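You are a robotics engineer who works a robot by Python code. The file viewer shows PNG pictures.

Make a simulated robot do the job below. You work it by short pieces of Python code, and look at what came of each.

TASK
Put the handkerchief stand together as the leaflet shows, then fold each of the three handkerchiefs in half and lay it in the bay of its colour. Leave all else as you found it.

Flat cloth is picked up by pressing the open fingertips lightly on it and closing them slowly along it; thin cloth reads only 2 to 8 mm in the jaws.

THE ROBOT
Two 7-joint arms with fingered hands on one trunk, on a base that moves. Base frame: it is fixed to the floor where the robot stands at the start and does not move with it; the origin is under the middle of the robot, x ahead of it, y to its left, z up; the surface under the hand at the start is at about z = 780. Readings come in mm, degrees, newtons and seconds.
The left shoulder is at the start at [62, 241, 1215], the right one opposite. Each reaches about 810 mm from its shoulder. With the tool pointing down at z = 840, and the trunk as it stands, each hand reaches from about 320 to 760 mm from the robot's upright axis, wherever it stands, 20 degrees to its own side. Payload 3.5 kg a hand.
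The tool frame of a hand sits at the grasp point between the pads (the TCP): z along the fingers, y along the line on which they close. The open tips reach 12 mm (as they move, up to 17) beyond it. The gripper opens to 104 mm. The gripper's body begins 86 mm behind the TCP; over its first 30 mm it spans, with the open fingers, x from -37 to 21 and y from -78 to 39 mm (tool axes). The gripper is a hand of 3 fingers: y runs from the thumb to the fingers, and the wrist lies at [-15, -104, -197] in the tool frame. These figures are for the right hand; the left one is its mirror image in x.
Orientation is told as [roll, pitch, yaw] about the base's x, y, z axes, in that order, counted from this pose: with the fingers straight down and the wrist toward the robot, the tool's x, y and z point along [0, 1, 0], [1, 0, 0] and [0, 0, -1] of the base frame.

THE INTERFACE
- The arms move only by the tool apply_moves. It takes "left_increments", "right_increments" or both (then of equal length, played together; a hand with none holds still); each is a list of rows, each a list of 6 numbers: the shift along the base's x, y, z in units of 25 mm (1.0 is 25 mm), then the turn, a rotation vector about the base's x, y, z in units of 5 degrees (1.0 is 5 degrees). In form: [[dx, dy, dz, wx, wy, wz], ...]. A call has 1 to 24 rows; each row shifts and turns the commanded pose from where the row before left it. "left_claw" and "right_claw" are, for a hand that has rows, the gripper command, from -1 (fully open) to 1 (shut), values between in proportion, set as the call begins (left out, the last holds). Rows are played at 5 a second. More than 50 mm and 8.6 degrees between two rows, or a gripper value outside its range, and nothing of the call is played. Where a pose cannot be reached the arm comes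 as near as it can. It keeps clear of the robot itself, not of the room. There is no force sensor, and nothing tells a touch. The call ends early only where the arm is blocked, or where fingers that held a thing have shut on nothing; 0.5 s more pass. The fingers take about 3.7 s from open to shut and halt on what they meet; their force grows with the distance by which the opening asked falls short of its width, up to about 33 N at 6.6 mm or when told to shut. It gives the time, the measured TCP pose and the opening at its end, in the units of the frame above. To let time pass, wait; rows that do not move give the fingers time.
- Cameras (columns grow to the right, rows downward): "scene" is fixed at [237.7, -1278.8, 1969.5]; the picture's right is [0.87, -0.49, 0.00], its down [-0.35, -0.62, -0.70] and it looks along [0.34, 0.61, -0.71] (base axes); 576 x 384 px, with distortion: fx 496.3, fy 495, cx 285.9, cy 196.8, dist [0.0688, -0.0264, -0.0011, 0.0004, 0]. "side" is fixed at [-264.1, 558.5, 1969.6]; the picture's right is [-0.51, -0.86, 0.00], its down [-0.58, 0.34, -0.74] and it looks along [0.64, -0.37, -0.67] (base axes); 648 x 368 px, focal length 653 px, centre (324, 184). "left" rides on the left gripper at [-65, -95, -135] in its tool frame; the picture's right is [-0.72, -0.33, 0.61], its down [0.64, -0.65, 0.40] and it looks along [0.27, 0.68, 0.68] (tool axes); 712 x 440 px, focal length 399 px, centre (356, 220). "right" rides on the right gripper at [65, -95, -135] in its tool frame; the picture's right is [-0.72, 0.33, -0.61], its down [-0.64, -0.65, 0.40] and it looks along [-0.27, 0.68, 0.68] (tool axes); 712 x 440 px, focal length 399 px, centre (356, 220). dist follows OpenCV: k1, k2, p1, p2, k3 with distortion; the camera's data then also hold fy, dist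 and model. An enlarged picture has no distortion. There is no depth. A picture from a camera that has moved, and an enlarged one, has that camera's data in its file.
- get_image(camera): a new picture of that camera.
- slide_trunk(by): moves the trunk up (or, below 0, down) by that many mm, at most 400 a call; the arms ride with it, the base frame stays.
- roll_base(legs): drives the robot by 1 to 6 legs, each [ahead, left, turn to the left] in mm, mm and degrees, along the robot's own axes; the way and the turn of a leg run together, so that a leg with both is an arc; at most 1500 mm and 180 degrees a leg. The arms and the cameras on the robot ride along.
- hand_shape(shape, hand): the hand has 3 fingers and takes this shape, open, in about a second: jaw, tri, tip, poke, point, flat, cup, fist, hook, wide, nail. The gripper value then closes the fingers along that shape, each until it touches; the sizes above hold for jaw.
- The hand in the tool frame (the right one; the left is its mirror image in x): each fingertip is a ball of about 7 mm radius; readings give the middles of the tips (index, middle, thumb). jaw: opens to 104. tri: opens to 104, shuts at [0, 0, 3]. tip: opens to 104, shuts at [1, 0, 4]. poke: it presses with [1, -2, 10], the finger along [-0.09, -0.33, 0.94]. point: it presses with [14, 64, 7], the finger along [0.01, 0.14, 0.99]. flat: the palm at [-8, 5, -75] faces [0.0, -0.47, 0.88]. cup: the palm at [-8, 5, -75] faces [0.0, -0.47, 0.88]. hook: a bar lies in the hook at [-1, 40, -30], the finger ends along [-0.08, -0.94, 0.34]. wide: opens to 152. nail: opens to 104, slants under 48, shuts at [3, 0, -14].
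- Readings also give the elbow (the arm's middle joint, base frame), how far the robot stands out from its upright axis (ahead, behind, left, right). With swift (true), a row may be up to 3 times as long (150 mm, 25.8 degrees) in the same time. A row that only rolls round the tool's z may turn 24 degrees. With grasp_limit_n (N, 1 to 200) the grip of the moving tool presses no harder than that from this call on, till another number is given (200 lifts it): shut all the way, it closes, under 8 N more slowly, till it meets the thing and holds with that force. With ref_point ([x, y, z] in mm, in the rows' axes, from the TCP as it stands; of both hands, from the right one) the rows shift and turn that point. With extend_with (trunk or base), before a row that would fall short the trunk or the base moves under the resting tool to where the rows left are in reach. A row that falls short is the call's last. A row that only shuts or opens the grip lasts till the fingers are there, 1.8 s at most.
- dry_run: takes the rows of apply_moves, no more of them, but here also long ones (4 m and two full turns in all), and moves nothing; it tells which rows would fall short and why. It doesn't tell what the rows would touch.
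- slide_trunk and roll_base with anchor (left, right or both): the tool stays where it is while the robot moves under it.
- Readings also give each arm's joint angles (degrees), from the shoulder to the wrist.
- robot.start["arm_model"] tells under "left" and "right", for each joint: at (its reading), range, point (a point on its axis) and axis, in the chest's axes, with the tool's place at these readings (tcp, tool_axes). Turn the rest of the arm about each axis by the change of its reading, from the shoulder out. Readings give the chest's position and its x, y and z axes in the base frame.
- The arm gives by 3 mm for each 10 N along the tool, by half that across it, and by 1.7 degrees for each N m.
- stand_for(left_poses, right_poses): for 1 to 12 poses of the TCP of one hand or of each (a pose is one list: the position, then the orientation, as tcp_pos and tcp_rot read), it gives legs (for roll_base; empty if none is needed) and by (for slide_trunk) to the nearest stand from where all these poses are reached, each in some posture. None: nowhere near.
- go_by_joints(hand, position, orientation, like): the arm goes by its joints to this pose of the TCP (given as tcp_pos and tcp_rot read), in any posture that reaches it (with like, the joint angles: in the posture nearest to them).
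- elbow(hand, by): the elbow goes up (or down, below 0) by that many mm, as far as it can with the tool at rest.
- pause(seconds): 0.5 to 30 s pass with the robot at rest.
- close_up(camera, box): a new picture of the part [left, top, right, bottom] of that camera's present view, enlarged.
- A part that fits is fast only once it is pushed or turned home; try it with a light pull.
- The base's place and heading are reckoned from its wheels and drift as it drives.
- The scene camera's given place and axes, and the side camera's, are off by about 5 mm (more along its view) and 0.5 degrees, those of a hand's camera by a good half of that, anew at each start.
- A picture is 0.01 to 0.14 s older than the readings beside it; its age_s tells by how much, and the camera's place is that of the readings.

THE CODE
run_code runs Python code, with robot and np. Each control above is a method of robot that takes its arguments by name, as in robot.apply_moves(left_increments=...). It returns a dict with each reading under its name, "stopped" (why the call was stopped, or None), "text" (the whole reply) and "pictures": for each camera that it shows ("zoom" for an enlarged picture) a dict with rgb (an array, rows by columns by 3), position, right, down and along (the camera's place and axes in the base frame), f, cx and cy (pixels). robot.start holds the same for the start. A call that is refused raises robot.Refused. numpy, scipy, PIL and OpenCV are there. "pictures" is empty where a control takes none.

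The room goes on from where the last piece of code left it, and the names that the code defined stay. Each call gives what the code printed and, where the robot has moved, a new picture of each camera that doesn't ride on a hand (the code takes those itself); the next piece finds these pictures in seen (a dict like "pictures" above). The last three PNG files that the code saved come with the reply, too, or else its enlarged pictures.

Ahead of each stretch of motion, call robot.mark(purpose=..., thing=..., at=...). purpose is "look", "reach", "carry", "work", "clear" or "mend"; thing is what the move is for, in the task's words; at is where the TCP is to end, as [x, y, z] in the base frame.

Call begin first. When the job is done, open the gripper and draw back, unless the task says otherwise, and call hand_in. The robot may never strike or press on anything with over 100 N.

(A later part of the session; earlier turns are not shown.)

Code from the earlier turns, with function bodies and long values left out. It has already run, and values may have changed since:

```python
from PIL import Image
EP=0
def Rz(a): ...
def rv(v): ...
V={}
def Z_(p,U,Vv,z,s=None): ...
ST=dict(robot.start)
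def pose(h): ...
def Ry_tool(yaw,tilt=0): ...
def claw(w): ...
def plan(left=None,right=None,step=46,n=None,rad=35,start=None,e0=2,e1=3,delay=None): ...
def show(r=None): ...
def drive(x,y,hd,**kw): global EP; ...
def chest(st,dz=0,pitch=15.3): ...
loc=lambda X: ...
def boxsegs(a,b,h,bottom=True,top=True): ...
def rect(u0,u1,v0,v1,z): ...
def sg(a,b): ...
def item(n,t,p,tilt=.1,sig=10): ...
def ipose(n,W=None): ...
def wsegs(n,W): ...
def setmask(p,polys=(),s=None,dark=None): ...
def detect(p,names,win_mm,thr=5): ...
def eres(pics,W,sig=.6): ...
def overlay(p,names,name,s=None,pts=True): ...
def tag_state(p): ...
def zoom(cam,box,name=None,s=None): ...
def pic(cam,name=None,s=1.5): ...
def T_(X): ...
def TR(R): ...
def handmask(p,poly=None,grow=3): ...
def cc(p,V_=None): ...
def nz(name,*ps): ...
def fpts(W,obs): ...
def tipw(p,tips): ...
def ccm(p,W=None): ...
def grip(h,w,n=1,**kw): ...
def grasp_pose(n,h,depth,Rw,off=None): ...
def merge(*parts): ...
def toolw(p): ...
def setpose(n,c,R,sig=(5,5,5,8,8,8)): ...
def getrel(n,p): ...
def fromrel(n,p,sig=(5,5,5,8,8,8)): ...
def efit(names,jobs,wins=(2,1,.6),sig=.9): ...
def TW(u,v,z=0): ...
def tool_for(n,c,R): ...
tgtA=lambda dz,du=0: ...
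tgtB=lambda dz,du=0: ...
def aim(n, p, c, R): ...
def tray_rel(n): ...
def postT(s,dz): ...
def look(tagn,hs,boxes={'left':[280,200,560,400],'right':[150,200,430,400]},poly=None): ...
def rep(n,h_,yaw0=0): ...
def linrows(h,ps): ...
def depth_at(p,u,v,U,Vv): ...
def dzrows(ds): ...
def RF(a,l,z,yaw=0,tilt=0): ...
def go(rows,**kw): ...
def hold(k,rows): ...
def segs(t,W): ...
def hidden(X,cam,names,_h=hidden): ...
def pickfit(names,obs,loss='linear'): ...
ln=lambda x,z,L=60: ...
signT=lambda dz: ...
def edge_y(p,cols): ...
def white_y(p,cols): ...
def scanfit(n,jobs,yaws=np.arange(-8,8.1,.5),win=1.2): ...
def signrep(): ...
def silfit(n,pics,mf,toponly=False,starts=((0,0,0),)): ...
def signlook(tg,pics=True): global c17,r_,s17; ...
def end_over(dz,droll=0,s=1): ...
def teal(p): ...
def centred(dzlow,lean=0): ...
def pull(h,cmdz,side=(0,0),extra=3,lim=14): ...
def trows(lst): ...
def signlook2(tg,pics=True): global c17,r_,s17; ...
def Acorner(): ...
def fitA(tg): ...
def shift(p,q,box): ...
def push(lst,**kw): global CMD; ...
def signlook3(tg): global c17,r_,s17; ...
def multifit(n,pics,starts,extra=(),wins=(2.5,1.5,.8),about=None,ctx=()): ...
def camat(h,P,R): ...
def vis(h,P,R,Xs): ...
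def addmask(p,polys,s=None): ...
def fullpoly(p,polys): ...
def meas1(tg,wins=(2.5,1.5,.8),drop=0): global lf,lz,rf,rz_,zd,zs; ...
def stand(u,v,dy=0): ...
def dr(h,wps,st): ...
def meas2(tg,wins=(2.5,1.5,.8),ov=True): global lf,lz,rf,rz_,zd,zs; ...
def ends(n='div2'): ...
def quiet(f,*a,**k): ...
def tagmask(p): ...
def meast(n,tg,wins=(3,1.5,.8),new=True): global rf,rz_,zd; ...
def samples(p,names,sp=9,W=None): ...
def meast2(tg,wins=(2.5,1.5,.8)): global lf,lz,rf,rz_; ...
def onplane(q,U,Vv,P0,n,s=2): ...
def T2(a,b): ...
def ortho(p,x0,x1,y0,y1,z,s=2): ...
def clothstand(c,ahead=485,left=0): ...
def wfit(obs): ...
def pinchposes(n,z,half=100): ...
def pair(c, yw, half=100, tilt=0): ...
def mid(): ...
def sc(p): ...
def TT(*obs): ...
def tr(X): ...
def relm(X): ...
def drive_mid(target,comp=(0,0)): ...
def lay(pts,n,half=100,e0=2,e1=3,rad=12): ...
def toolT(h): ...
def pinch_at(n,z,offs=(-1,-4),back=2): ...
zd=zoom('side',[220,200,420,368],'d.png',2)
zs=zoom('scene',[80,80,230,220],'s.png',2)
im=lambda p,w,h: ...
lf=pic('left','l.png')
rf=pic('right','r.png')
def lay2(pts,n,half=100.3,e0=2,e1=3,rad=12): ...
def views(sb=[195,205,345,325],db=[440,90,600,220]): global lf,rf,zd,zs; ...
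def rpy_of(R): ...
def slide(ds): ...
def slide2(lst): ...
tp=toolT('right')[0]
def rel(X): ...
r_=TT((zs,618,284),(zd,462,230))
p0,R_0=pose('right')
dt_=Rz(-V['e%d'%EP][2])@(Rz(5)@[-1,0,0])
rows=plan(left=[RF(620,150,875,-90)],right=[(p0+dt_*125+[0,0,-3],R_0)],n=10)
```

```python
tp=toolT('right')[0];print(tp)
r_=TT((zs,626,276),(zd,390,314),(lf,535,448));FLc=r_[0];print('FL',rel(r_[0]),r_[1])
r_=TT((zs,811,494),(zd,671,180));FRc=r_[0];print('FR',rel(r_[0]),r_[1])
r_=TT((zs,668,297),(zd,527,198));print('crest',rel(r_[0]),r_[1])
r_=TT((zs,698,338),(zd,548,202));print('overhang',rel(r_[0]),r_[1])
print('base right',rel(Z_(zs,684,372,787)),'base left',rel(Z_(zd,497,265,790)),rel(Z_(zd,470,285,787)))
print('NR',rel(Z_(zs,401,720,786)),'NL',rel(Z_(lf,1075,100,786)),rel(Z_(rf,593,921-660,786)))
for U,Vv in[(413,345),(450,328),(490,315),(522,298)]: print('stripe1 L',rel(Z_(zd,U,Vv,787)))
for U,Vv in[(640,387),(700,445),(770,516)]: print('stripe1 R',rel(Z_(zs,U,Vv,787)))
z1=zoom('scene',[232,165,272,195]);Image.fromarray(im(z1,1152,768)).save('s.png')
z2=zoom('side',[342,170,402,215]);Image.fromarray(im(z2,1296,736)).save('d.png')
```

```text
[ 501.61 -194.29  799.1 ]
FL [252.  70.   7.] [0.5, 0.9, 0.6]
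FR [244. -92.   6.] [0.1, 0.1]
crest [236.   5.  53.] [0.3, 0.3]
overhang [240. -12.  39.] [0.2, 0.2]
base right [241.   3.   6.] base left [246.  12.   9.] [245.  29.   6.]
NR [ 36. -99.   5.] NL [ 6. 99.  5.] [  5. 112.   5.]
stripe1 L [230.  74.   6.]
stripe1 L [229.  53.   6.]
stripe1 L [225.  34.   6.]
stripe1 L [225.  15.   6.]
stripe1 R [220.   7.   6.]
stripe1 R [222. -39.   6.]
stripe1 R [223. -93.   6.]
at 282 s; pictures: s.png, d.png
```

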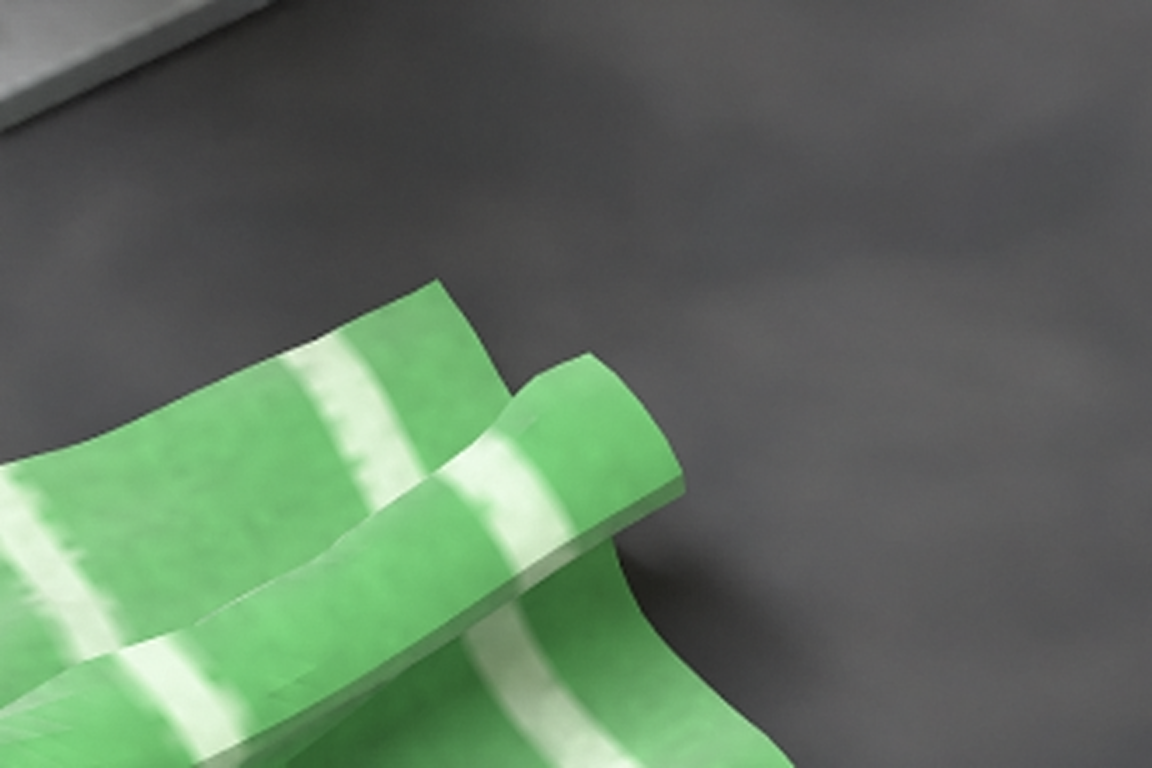

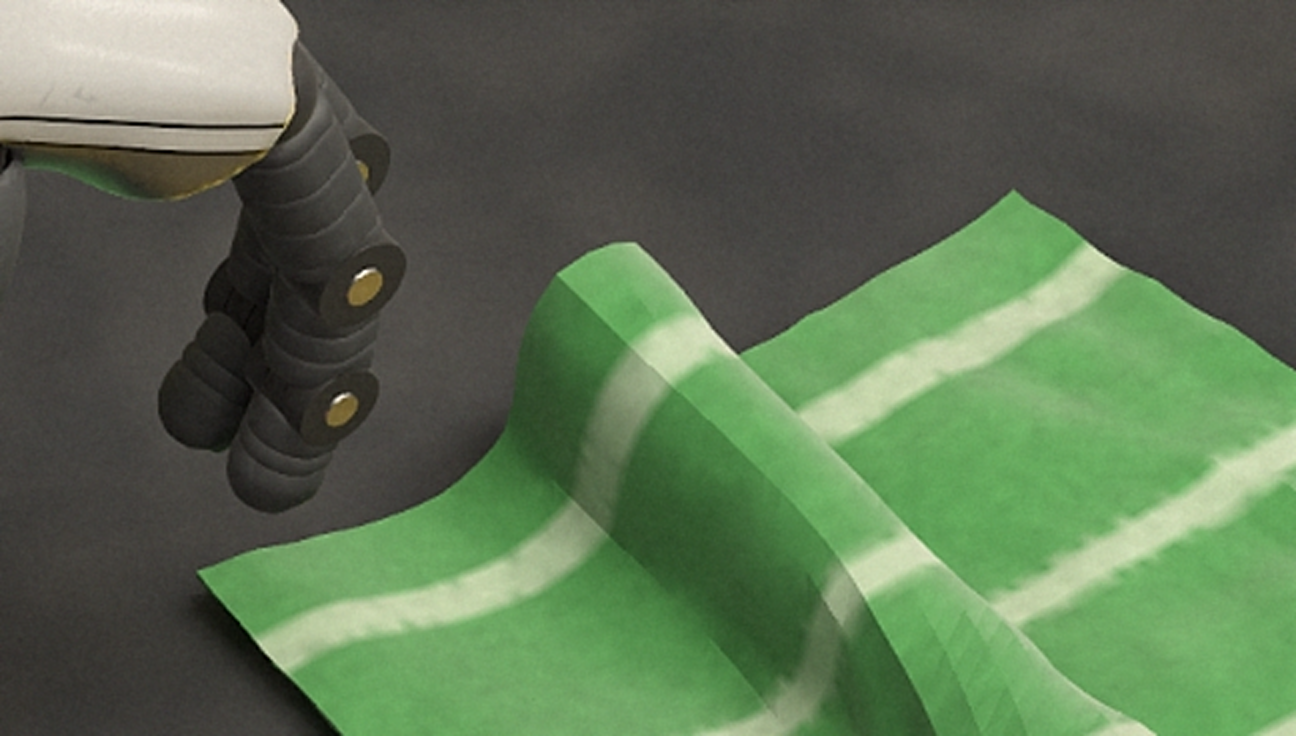

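```python
def unrel(a,l,z): return np.array([tp[0],tp[1],0])+Rz(6)@np.array([a,l,z])
def LH(tilt,yw=6): return TR(rv(Rz(yw)@np.array([1,0,0])*tilt)@Ry_tool(yw-90))
thumb=np.array([0,-52.5,2.6])
def thumb_at(a,l,z,tilt=-8):
    R=LH(tilt);return (T_(unrel(a,l,z))-R@thumb,R)
A=thumb_at(225,42,797);B=thumb_at(214,83,788.3)
print(A[0],B[0],A[1]@thumb,A[1]@[0,52,4])
robot.mark(purpose='work',thing='green handkerchief',at=[float(x) for x in B[0]])
rows=plan(left=[thumb_at(222,52,852),A],n=8,e1=2)
rows['left_increments']+=dzrows([-4,-3,-1.7])
go(rows,left_claw=claw(90))
print(ST['left_fingertips'])
views([170,140,310,240],[310,150,470,280])
```

```text
[ 733.07 -192.33  806.88] [ 719.56 -152.08  798.18] [-3.19 51.53 -9.88] [  3.21 -51.95   3.28]
left [733.4, -192.4, 798.5] [0.1, -7.6, -86.4] w 91.3 q [84.9, 8.2, -58.5, 45.7, 94.9, -72.1, -63.5] elb [482.0, 46.0, 974.0]
right [507.1, -196.2, 799.1] [0.1, -0.9, 94.1] w 6.3 q [98.0, 29.8, -95.7, 115.2, 84.9, -46.6, -7.1] elb [497.0, -578.0, 1027.0]
t 284.1 base [92.5, -229.6, 2.9] chest [186.7, -227.3, 1069.4] stopped None
[[-6.4, 52.1, 4.8], [11.0, 51.6, 3.7], [0.4, -53.3, 2.9]]
at 284 s; pictures: scene, side, h.png, s.png, d.png
```

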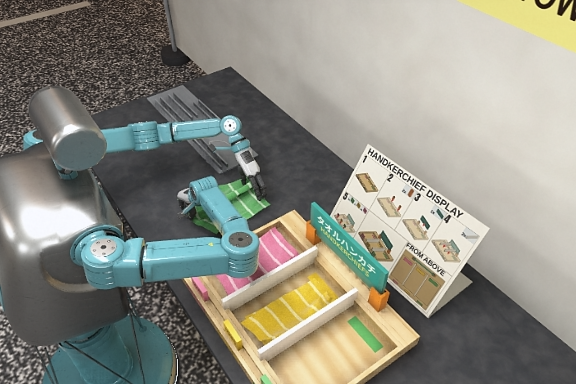

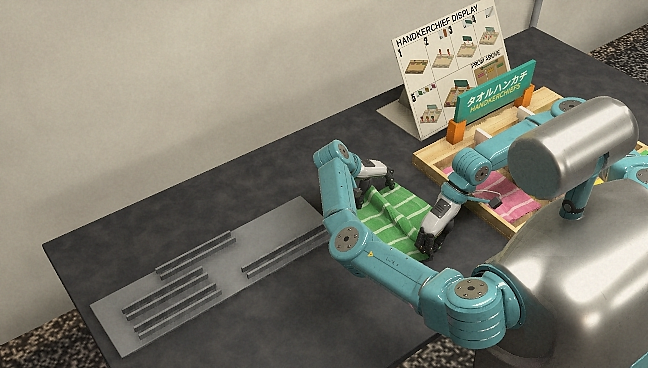

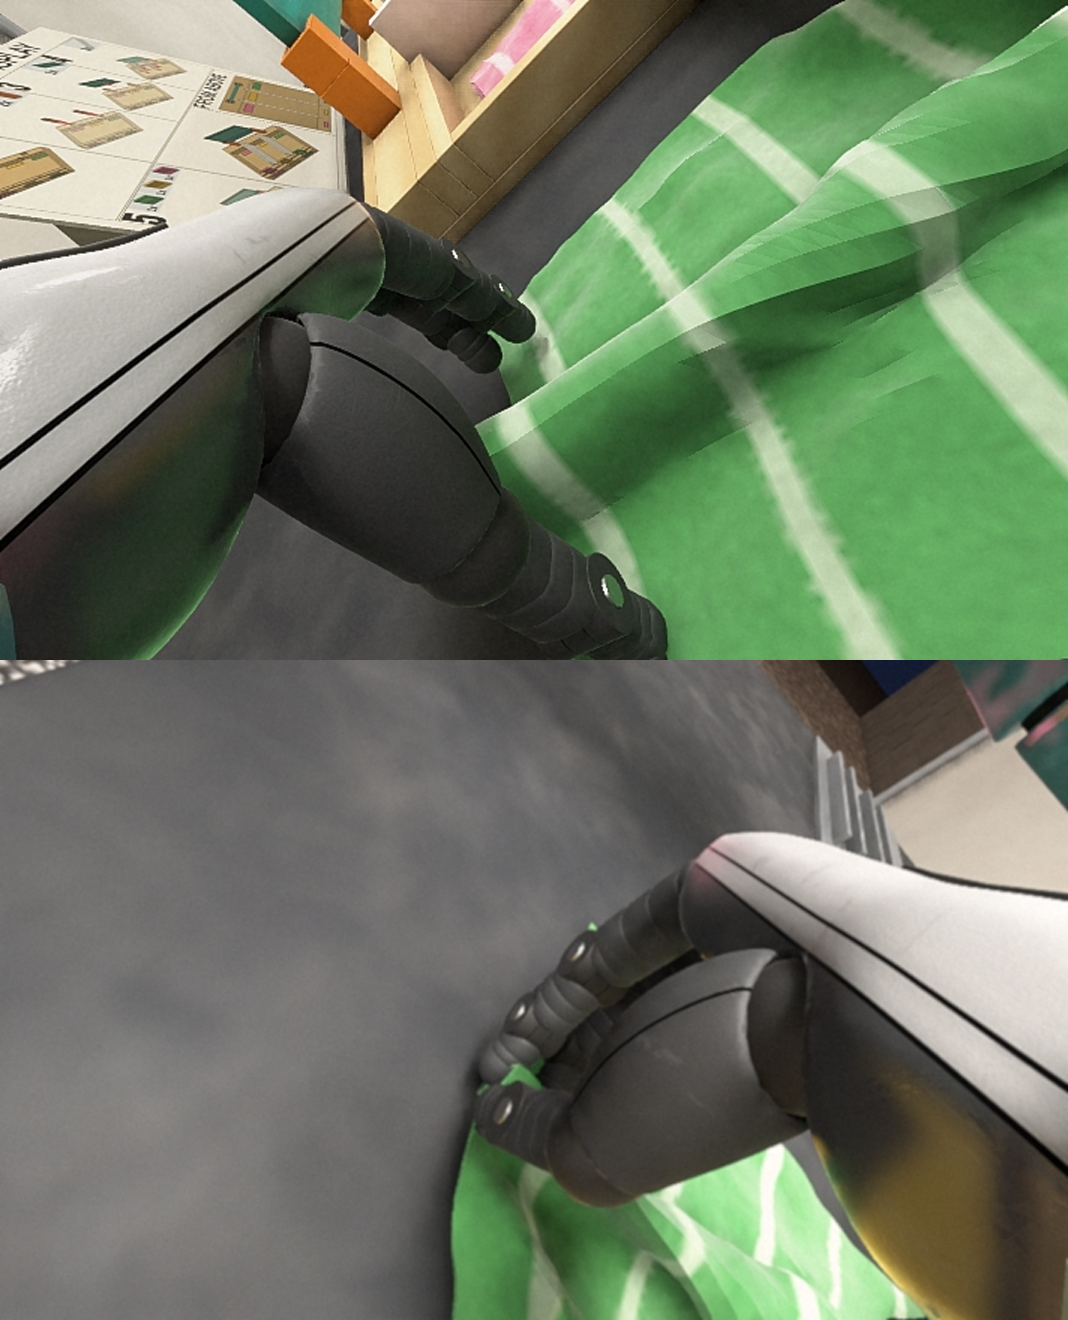

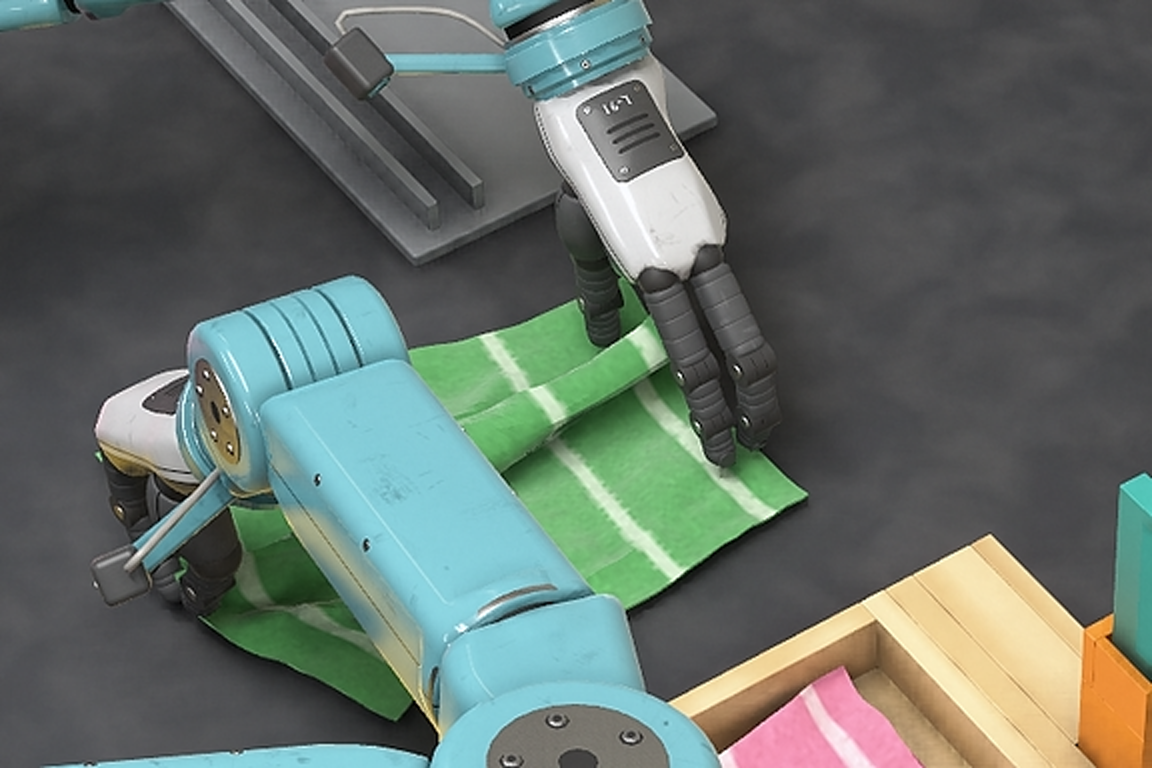

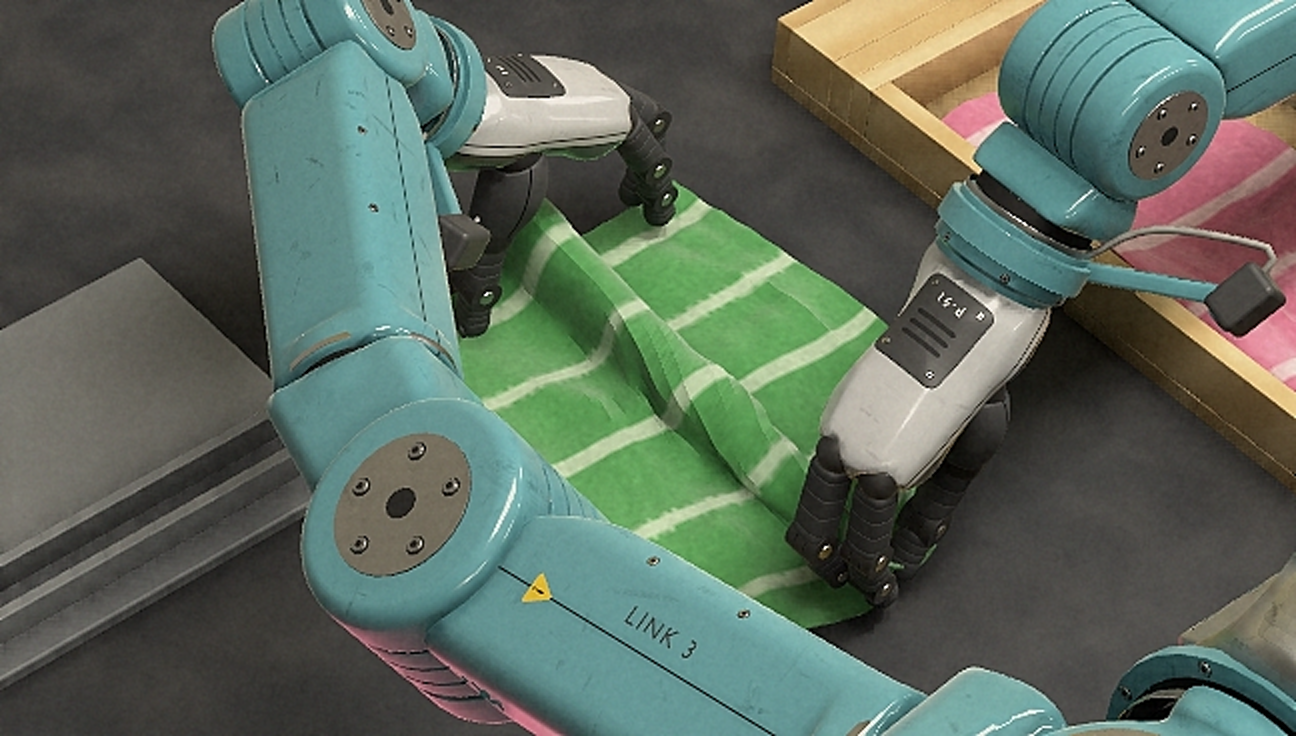

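```python
dv=B[0]-A[0];dv[2]=0
fr=np.array([.08,.17,.22,.22,.19,.12]);dz_=[-0.8,0,0,0,0,0]
go({'left_increments':[[float(x) for x in np.r_[dv*f/25+[0,0,z/25],0,0,0]] for f,z in zip(fr,dz_)]})
print(ST['left_fingertips'])
views([170,140,310,240],[310,150,470,280])
```

```text
left [719.9, -152.3, 798.1] [0.2, -7.4, -86.4] w 89.6 q [82.7, 16.7, -59.1, 55.8, 96.9, -72.7, -61.7] elb [470.0, 90.0, 965.0]
right [507.1, -196.4, 799.0] [0.1, -0.9, 94.1] w 6.3 q [97.9, 29.8, -95.7, 115.1, 84.9, -46.6, -7.2] elb [496.0, -578.0, 1027.0]
t 285.7 base [92.5, -229.6, 2.9] chest [186.5, -227.5, 1069.9] stopped None
[[-6.4, 52.1, 4.8], [11.0, 51.6, 3.7], [0.4, -53.3, 2.9]]
at 286 s; pictures: scene, side, h.png, s.png, d.png
```

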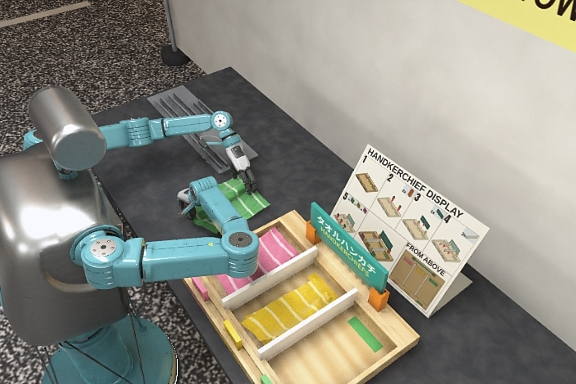

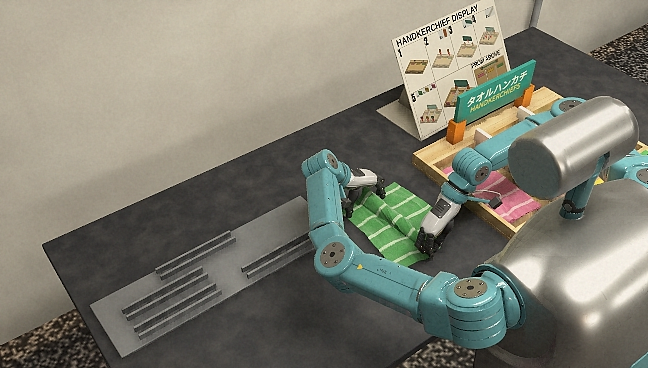

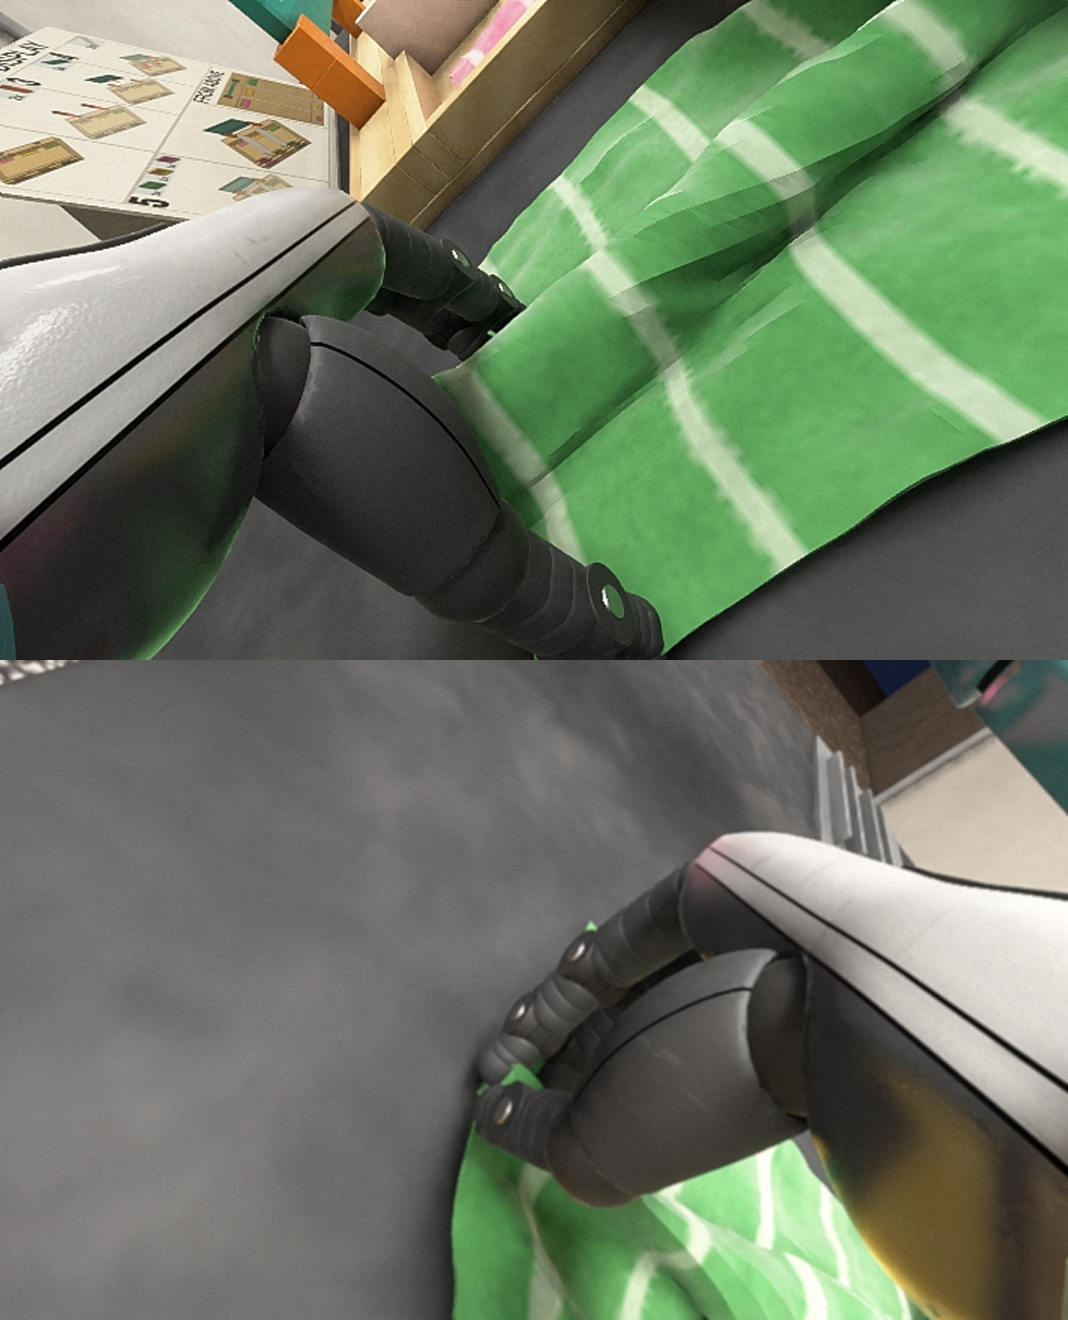

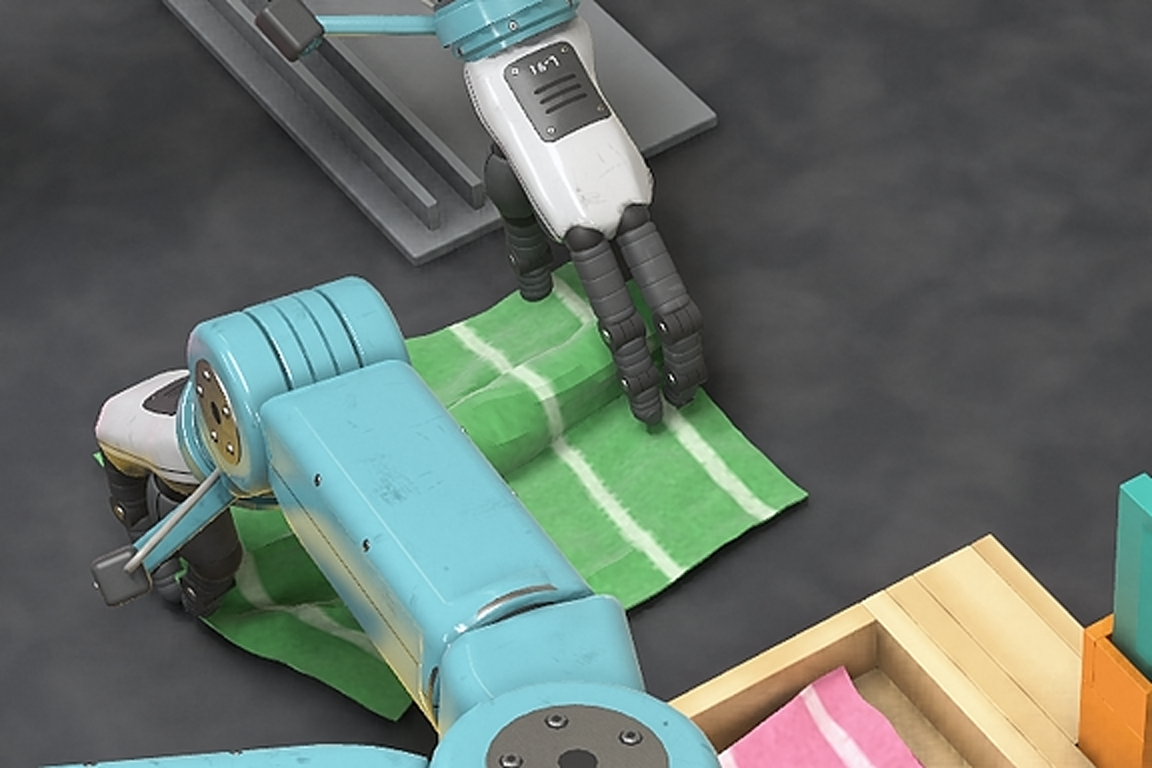

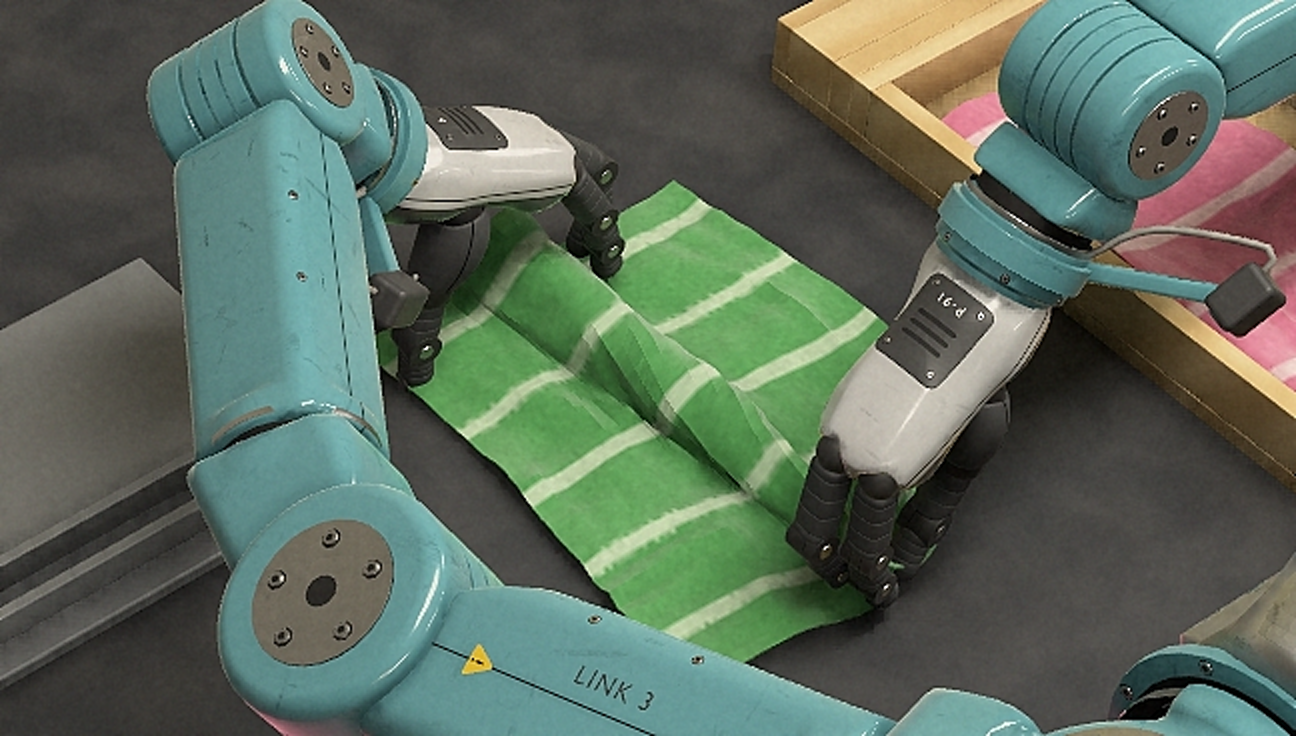

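```python
print('left edge',[rel(Z_(lf,U,Vv,786)) for U,Vv in[(668,652),(803,555),(1040,428)]],rel(Z_(zs,553,277,786)),rel(Z_(zs,452,327,786)),rel(Z_(zd,462,435,786)))
print('left base',rel(Z_(lf,545,482,787)),rel(Z_(zd,484,310,787)),'stripe2',rel(Z_(lf,675,378,787)),rel(Z_(zd,575,372,787)))
r_=TT((lf,468,368),(zd,540,238));print('crest1',rel(r_[0]),r_[1])
r_=TT((lf,593,262),(zd,622,305),(zs,520,371));print('crest2',rel(r_[0]),r_[1])
print('right base2',rel(Z_(zs,556,442,787)),'right edge2',rel(Z_(zs,676,578,787)),'right edge1',rel(Z_(zs,770,516,787)))
print('left tcp',rel(toolT('left')[0]))
z1=zoom('scene',[222,165,272,200]);Image.fromarray(im(z1,1152,768)).save('s.png')
z2=zoom('side',[342,170,412,220]);Image.fromarray(im(z2,1296,736)).save('d.png')
```

```text
left edge [array([210.,  91.,   5.]), array([172.,  89.,   5.]), array([122.,  92.,   5.])] [226.  92.   5.] [172.  90.   5.] [174.  90.   5.]
left base [226.  31.   6.] [229.  34.   6.] stripe2 [174.  30.   6.] [174.  26.   6.]
crest1 [218.  12.  45.] [1.5, 1.5]
crest2 [166.  11.  43.] [3.2, 2.4, 2.3]
right base2 [171.  -1.   6.] right edge2 [ 170. -100.    6.] right edge1 [223. -93.   6.]
left tcp [214.  31.  17.]
at 286 s; pictures: s.png, d.png
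```

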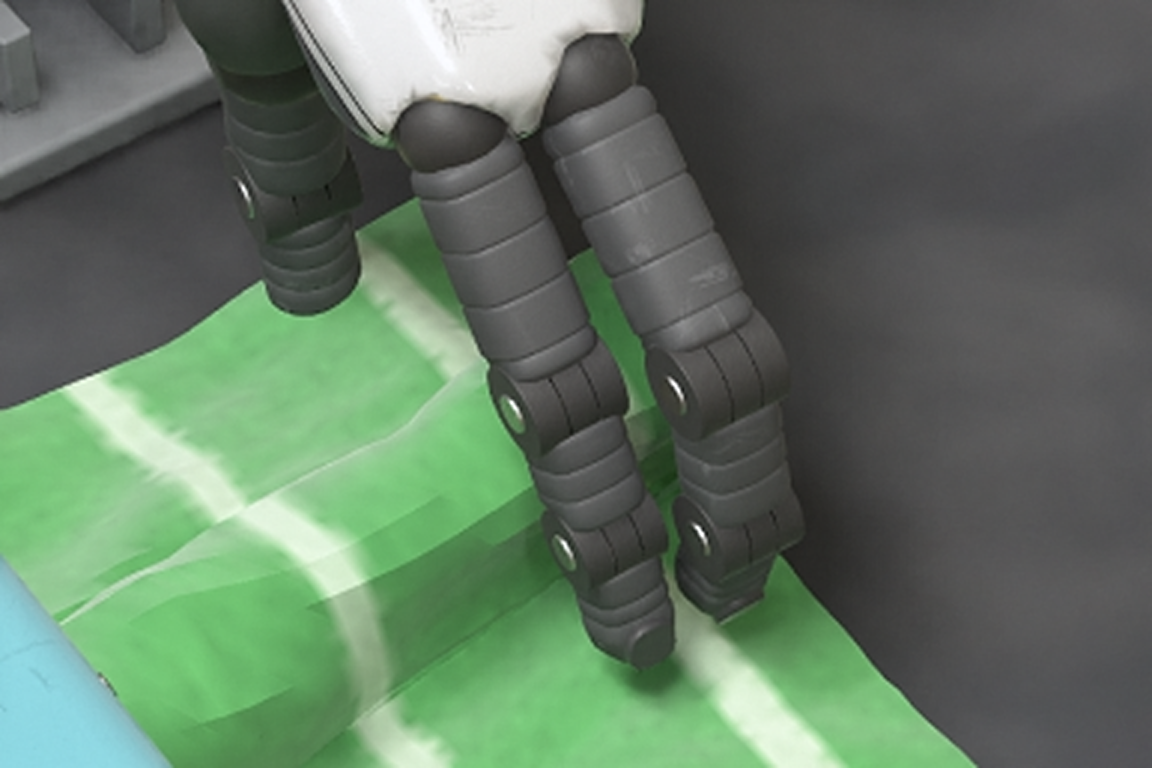

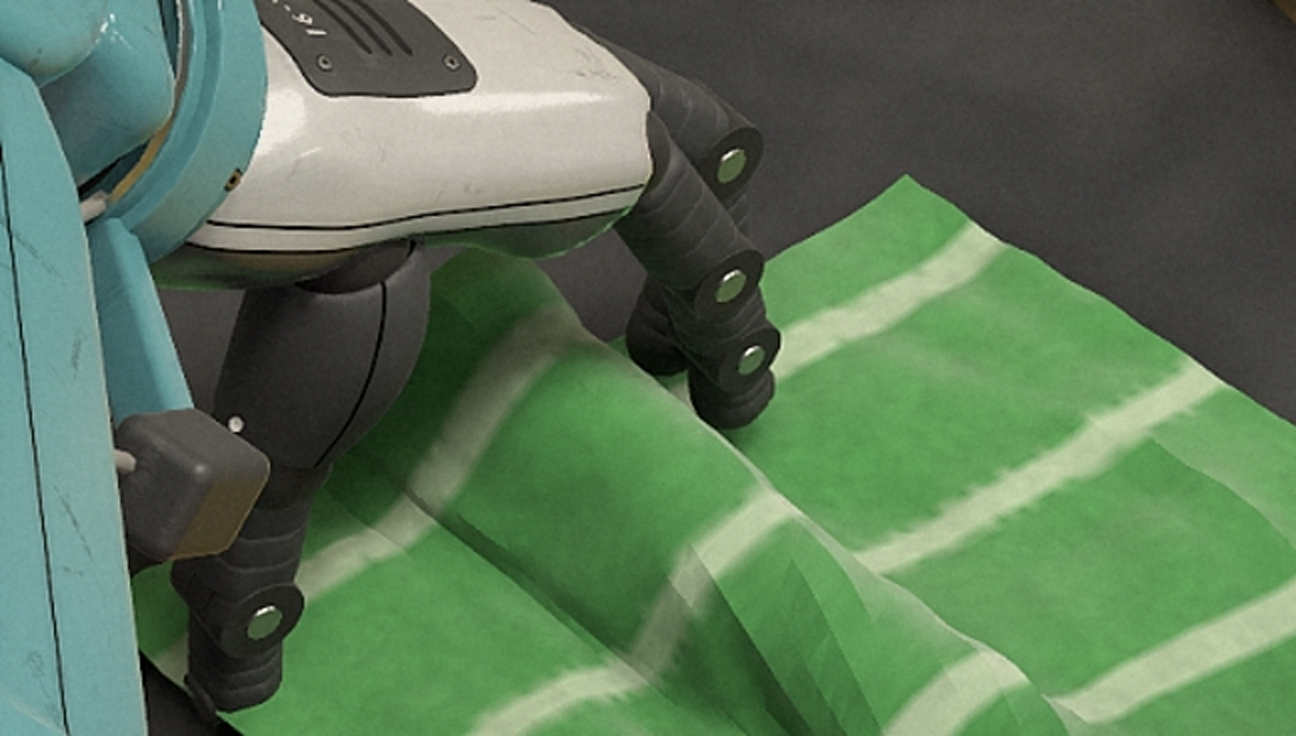

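```python
thumb=np.array([0,-29.5,2.6])
W1=thumb_at(221,38,811);W2=thumb_at(221,17,788.6)
robot.mark(purpose='reach',thing='green handkerchief',at=[float(x) for x in W2[0]])
p0,R_0=pose('left')
rows=plan(left=[(p0+[0,-3,14],W1[1]),W1],n=6,e0=1,e1=2,rad=10)
go(rows,left_claw=claw(44))
print(ST['left_fingertips'])
views([222,165,272,200],[342,170,412,220])
```

```text
left [728.1, -173.6, 816.8] [0.0, -8.4, -86.4] w 43.4 q [85.2, 12.7, -58.4, 51.5, 96.9, -73.5, -61.3] elb [479.0, 70.0, 976.0]
right [507.2, -196.1, 799.1] [0.1, -0.9, 94.1] w 6.3 q [98.0, 29.7, -95.7, 115.1, 84.9, -46.6, -7.2] elb [496.0, -578.0, 1027.0]
t 287.5 base [92.5, -229.6, 2.9] chest [186.6, -227.3, 1069.8] stopped None
[[-6.2, 29.0, 4.1], [11.2, 29.4, 3.7], [-0.4, -28.5, 3.5]]
at 288 s; pictures: scene, side, h.png, s.png, d.png
```

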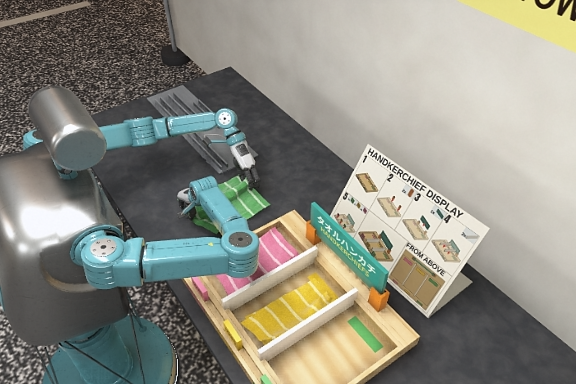

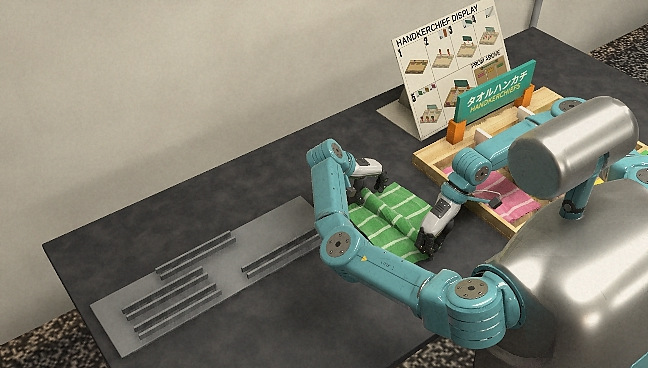

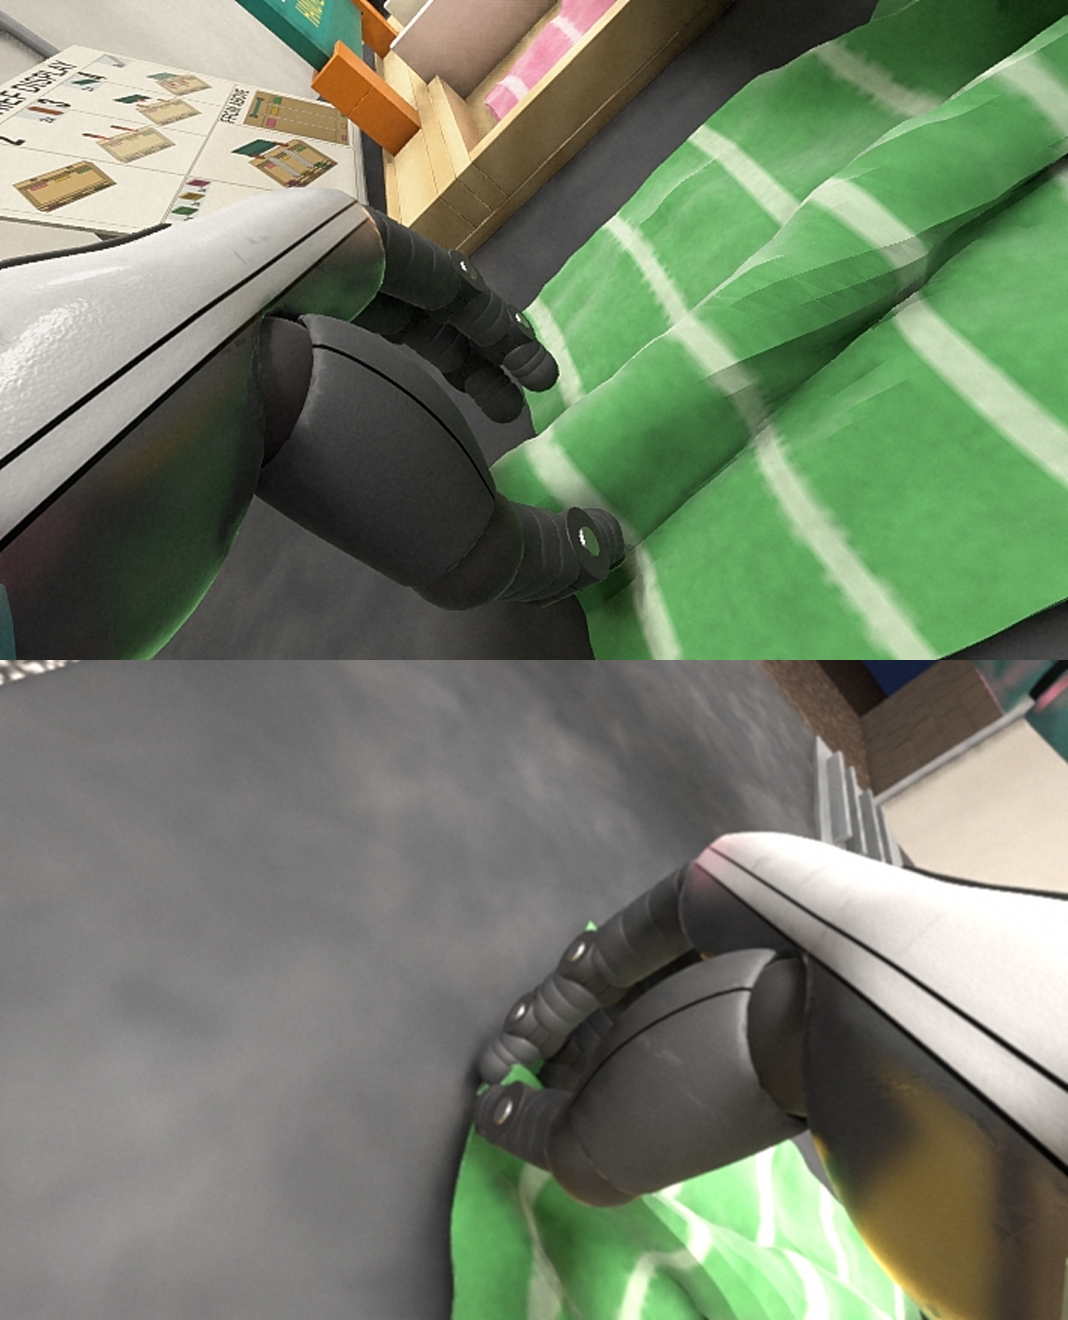

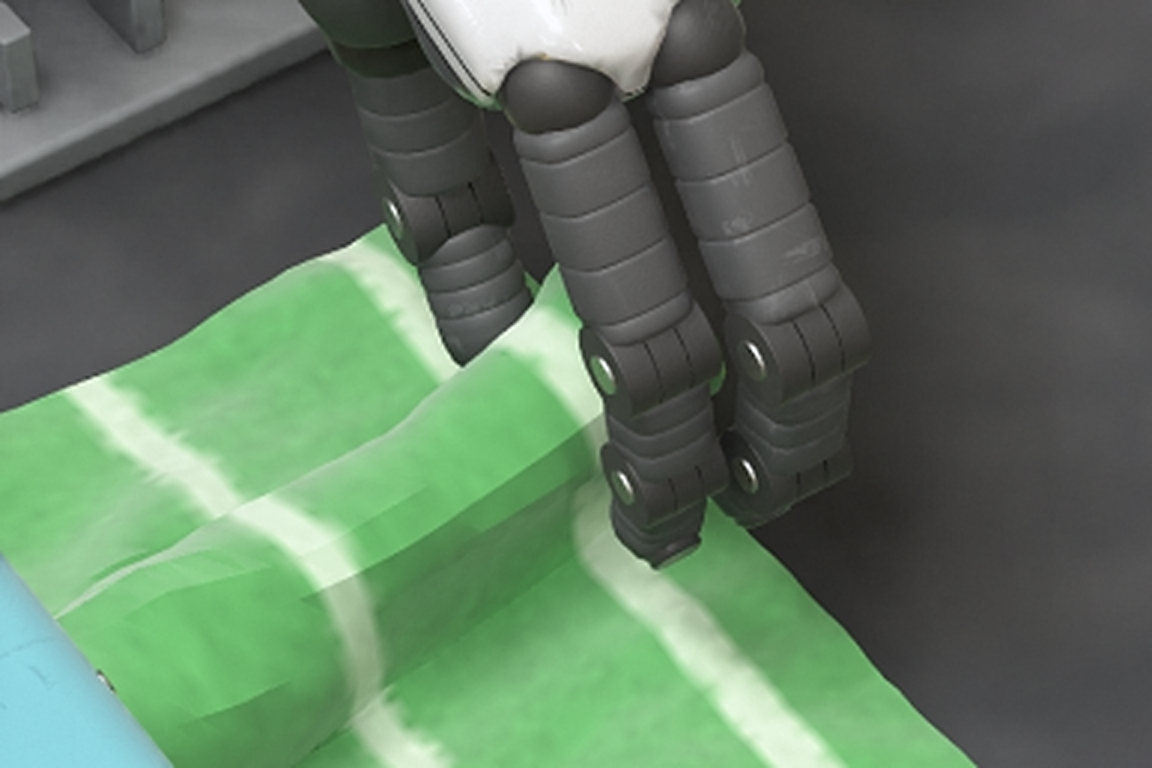

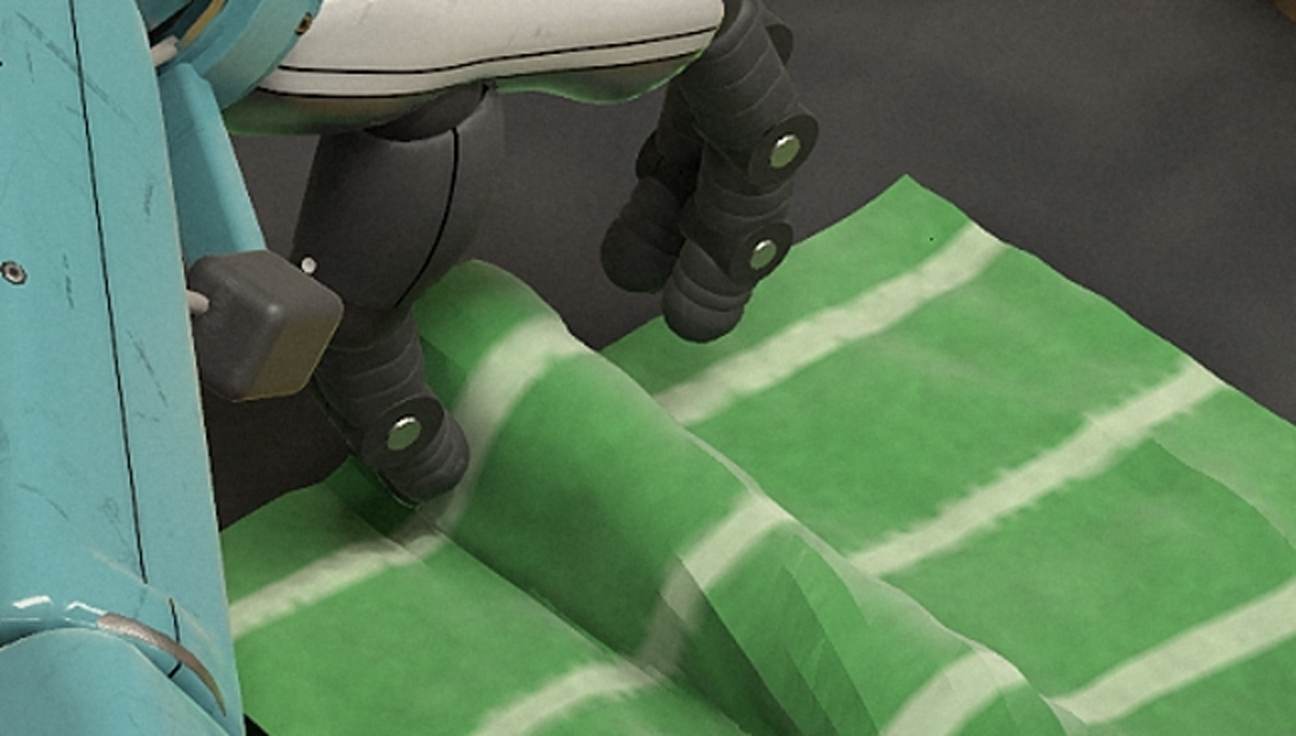

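```python
thumb=np.array([0,-28.5,3.3])
rows=plan(left=[thumb_at(220,25,808),thumb_at(220,17,798),thumb_at(220,16,788.8)],n=6,e0=1,e1=2,rad=6)
go(rows)
print(ST['left_fingertips'])
views([222,165,272,200],[342,170,412,220])
```

```text
left [728.2, -194.4, 796.9] [0.2, -8.0, -86.4] w 44.1 q [84.0, 9.4, -59.0, 48.7, 95.2, -71.1, -62.1] elb [479.0, 53.0, 969.0]
right [507.1, -196.2, 799.1] [0.1, -0.9, 94.1] w 6.3 q [98.0, 29.7, -95.7, 115.1, 84.9, -46.6, -7.2] elb [496.0, -578.0, 1027.0]
t 288.9 base [92.5, -229.6, 2.9] chest [186.6, -227.3, 1069.9] stopped None
[[-6.2, 29.0, 4.1], [11.2, 29.4, 3.7], [-0.5, -29.9, 3.7]]
at 289 s; pictures: scene, side, h.png, s.png, d.png
```

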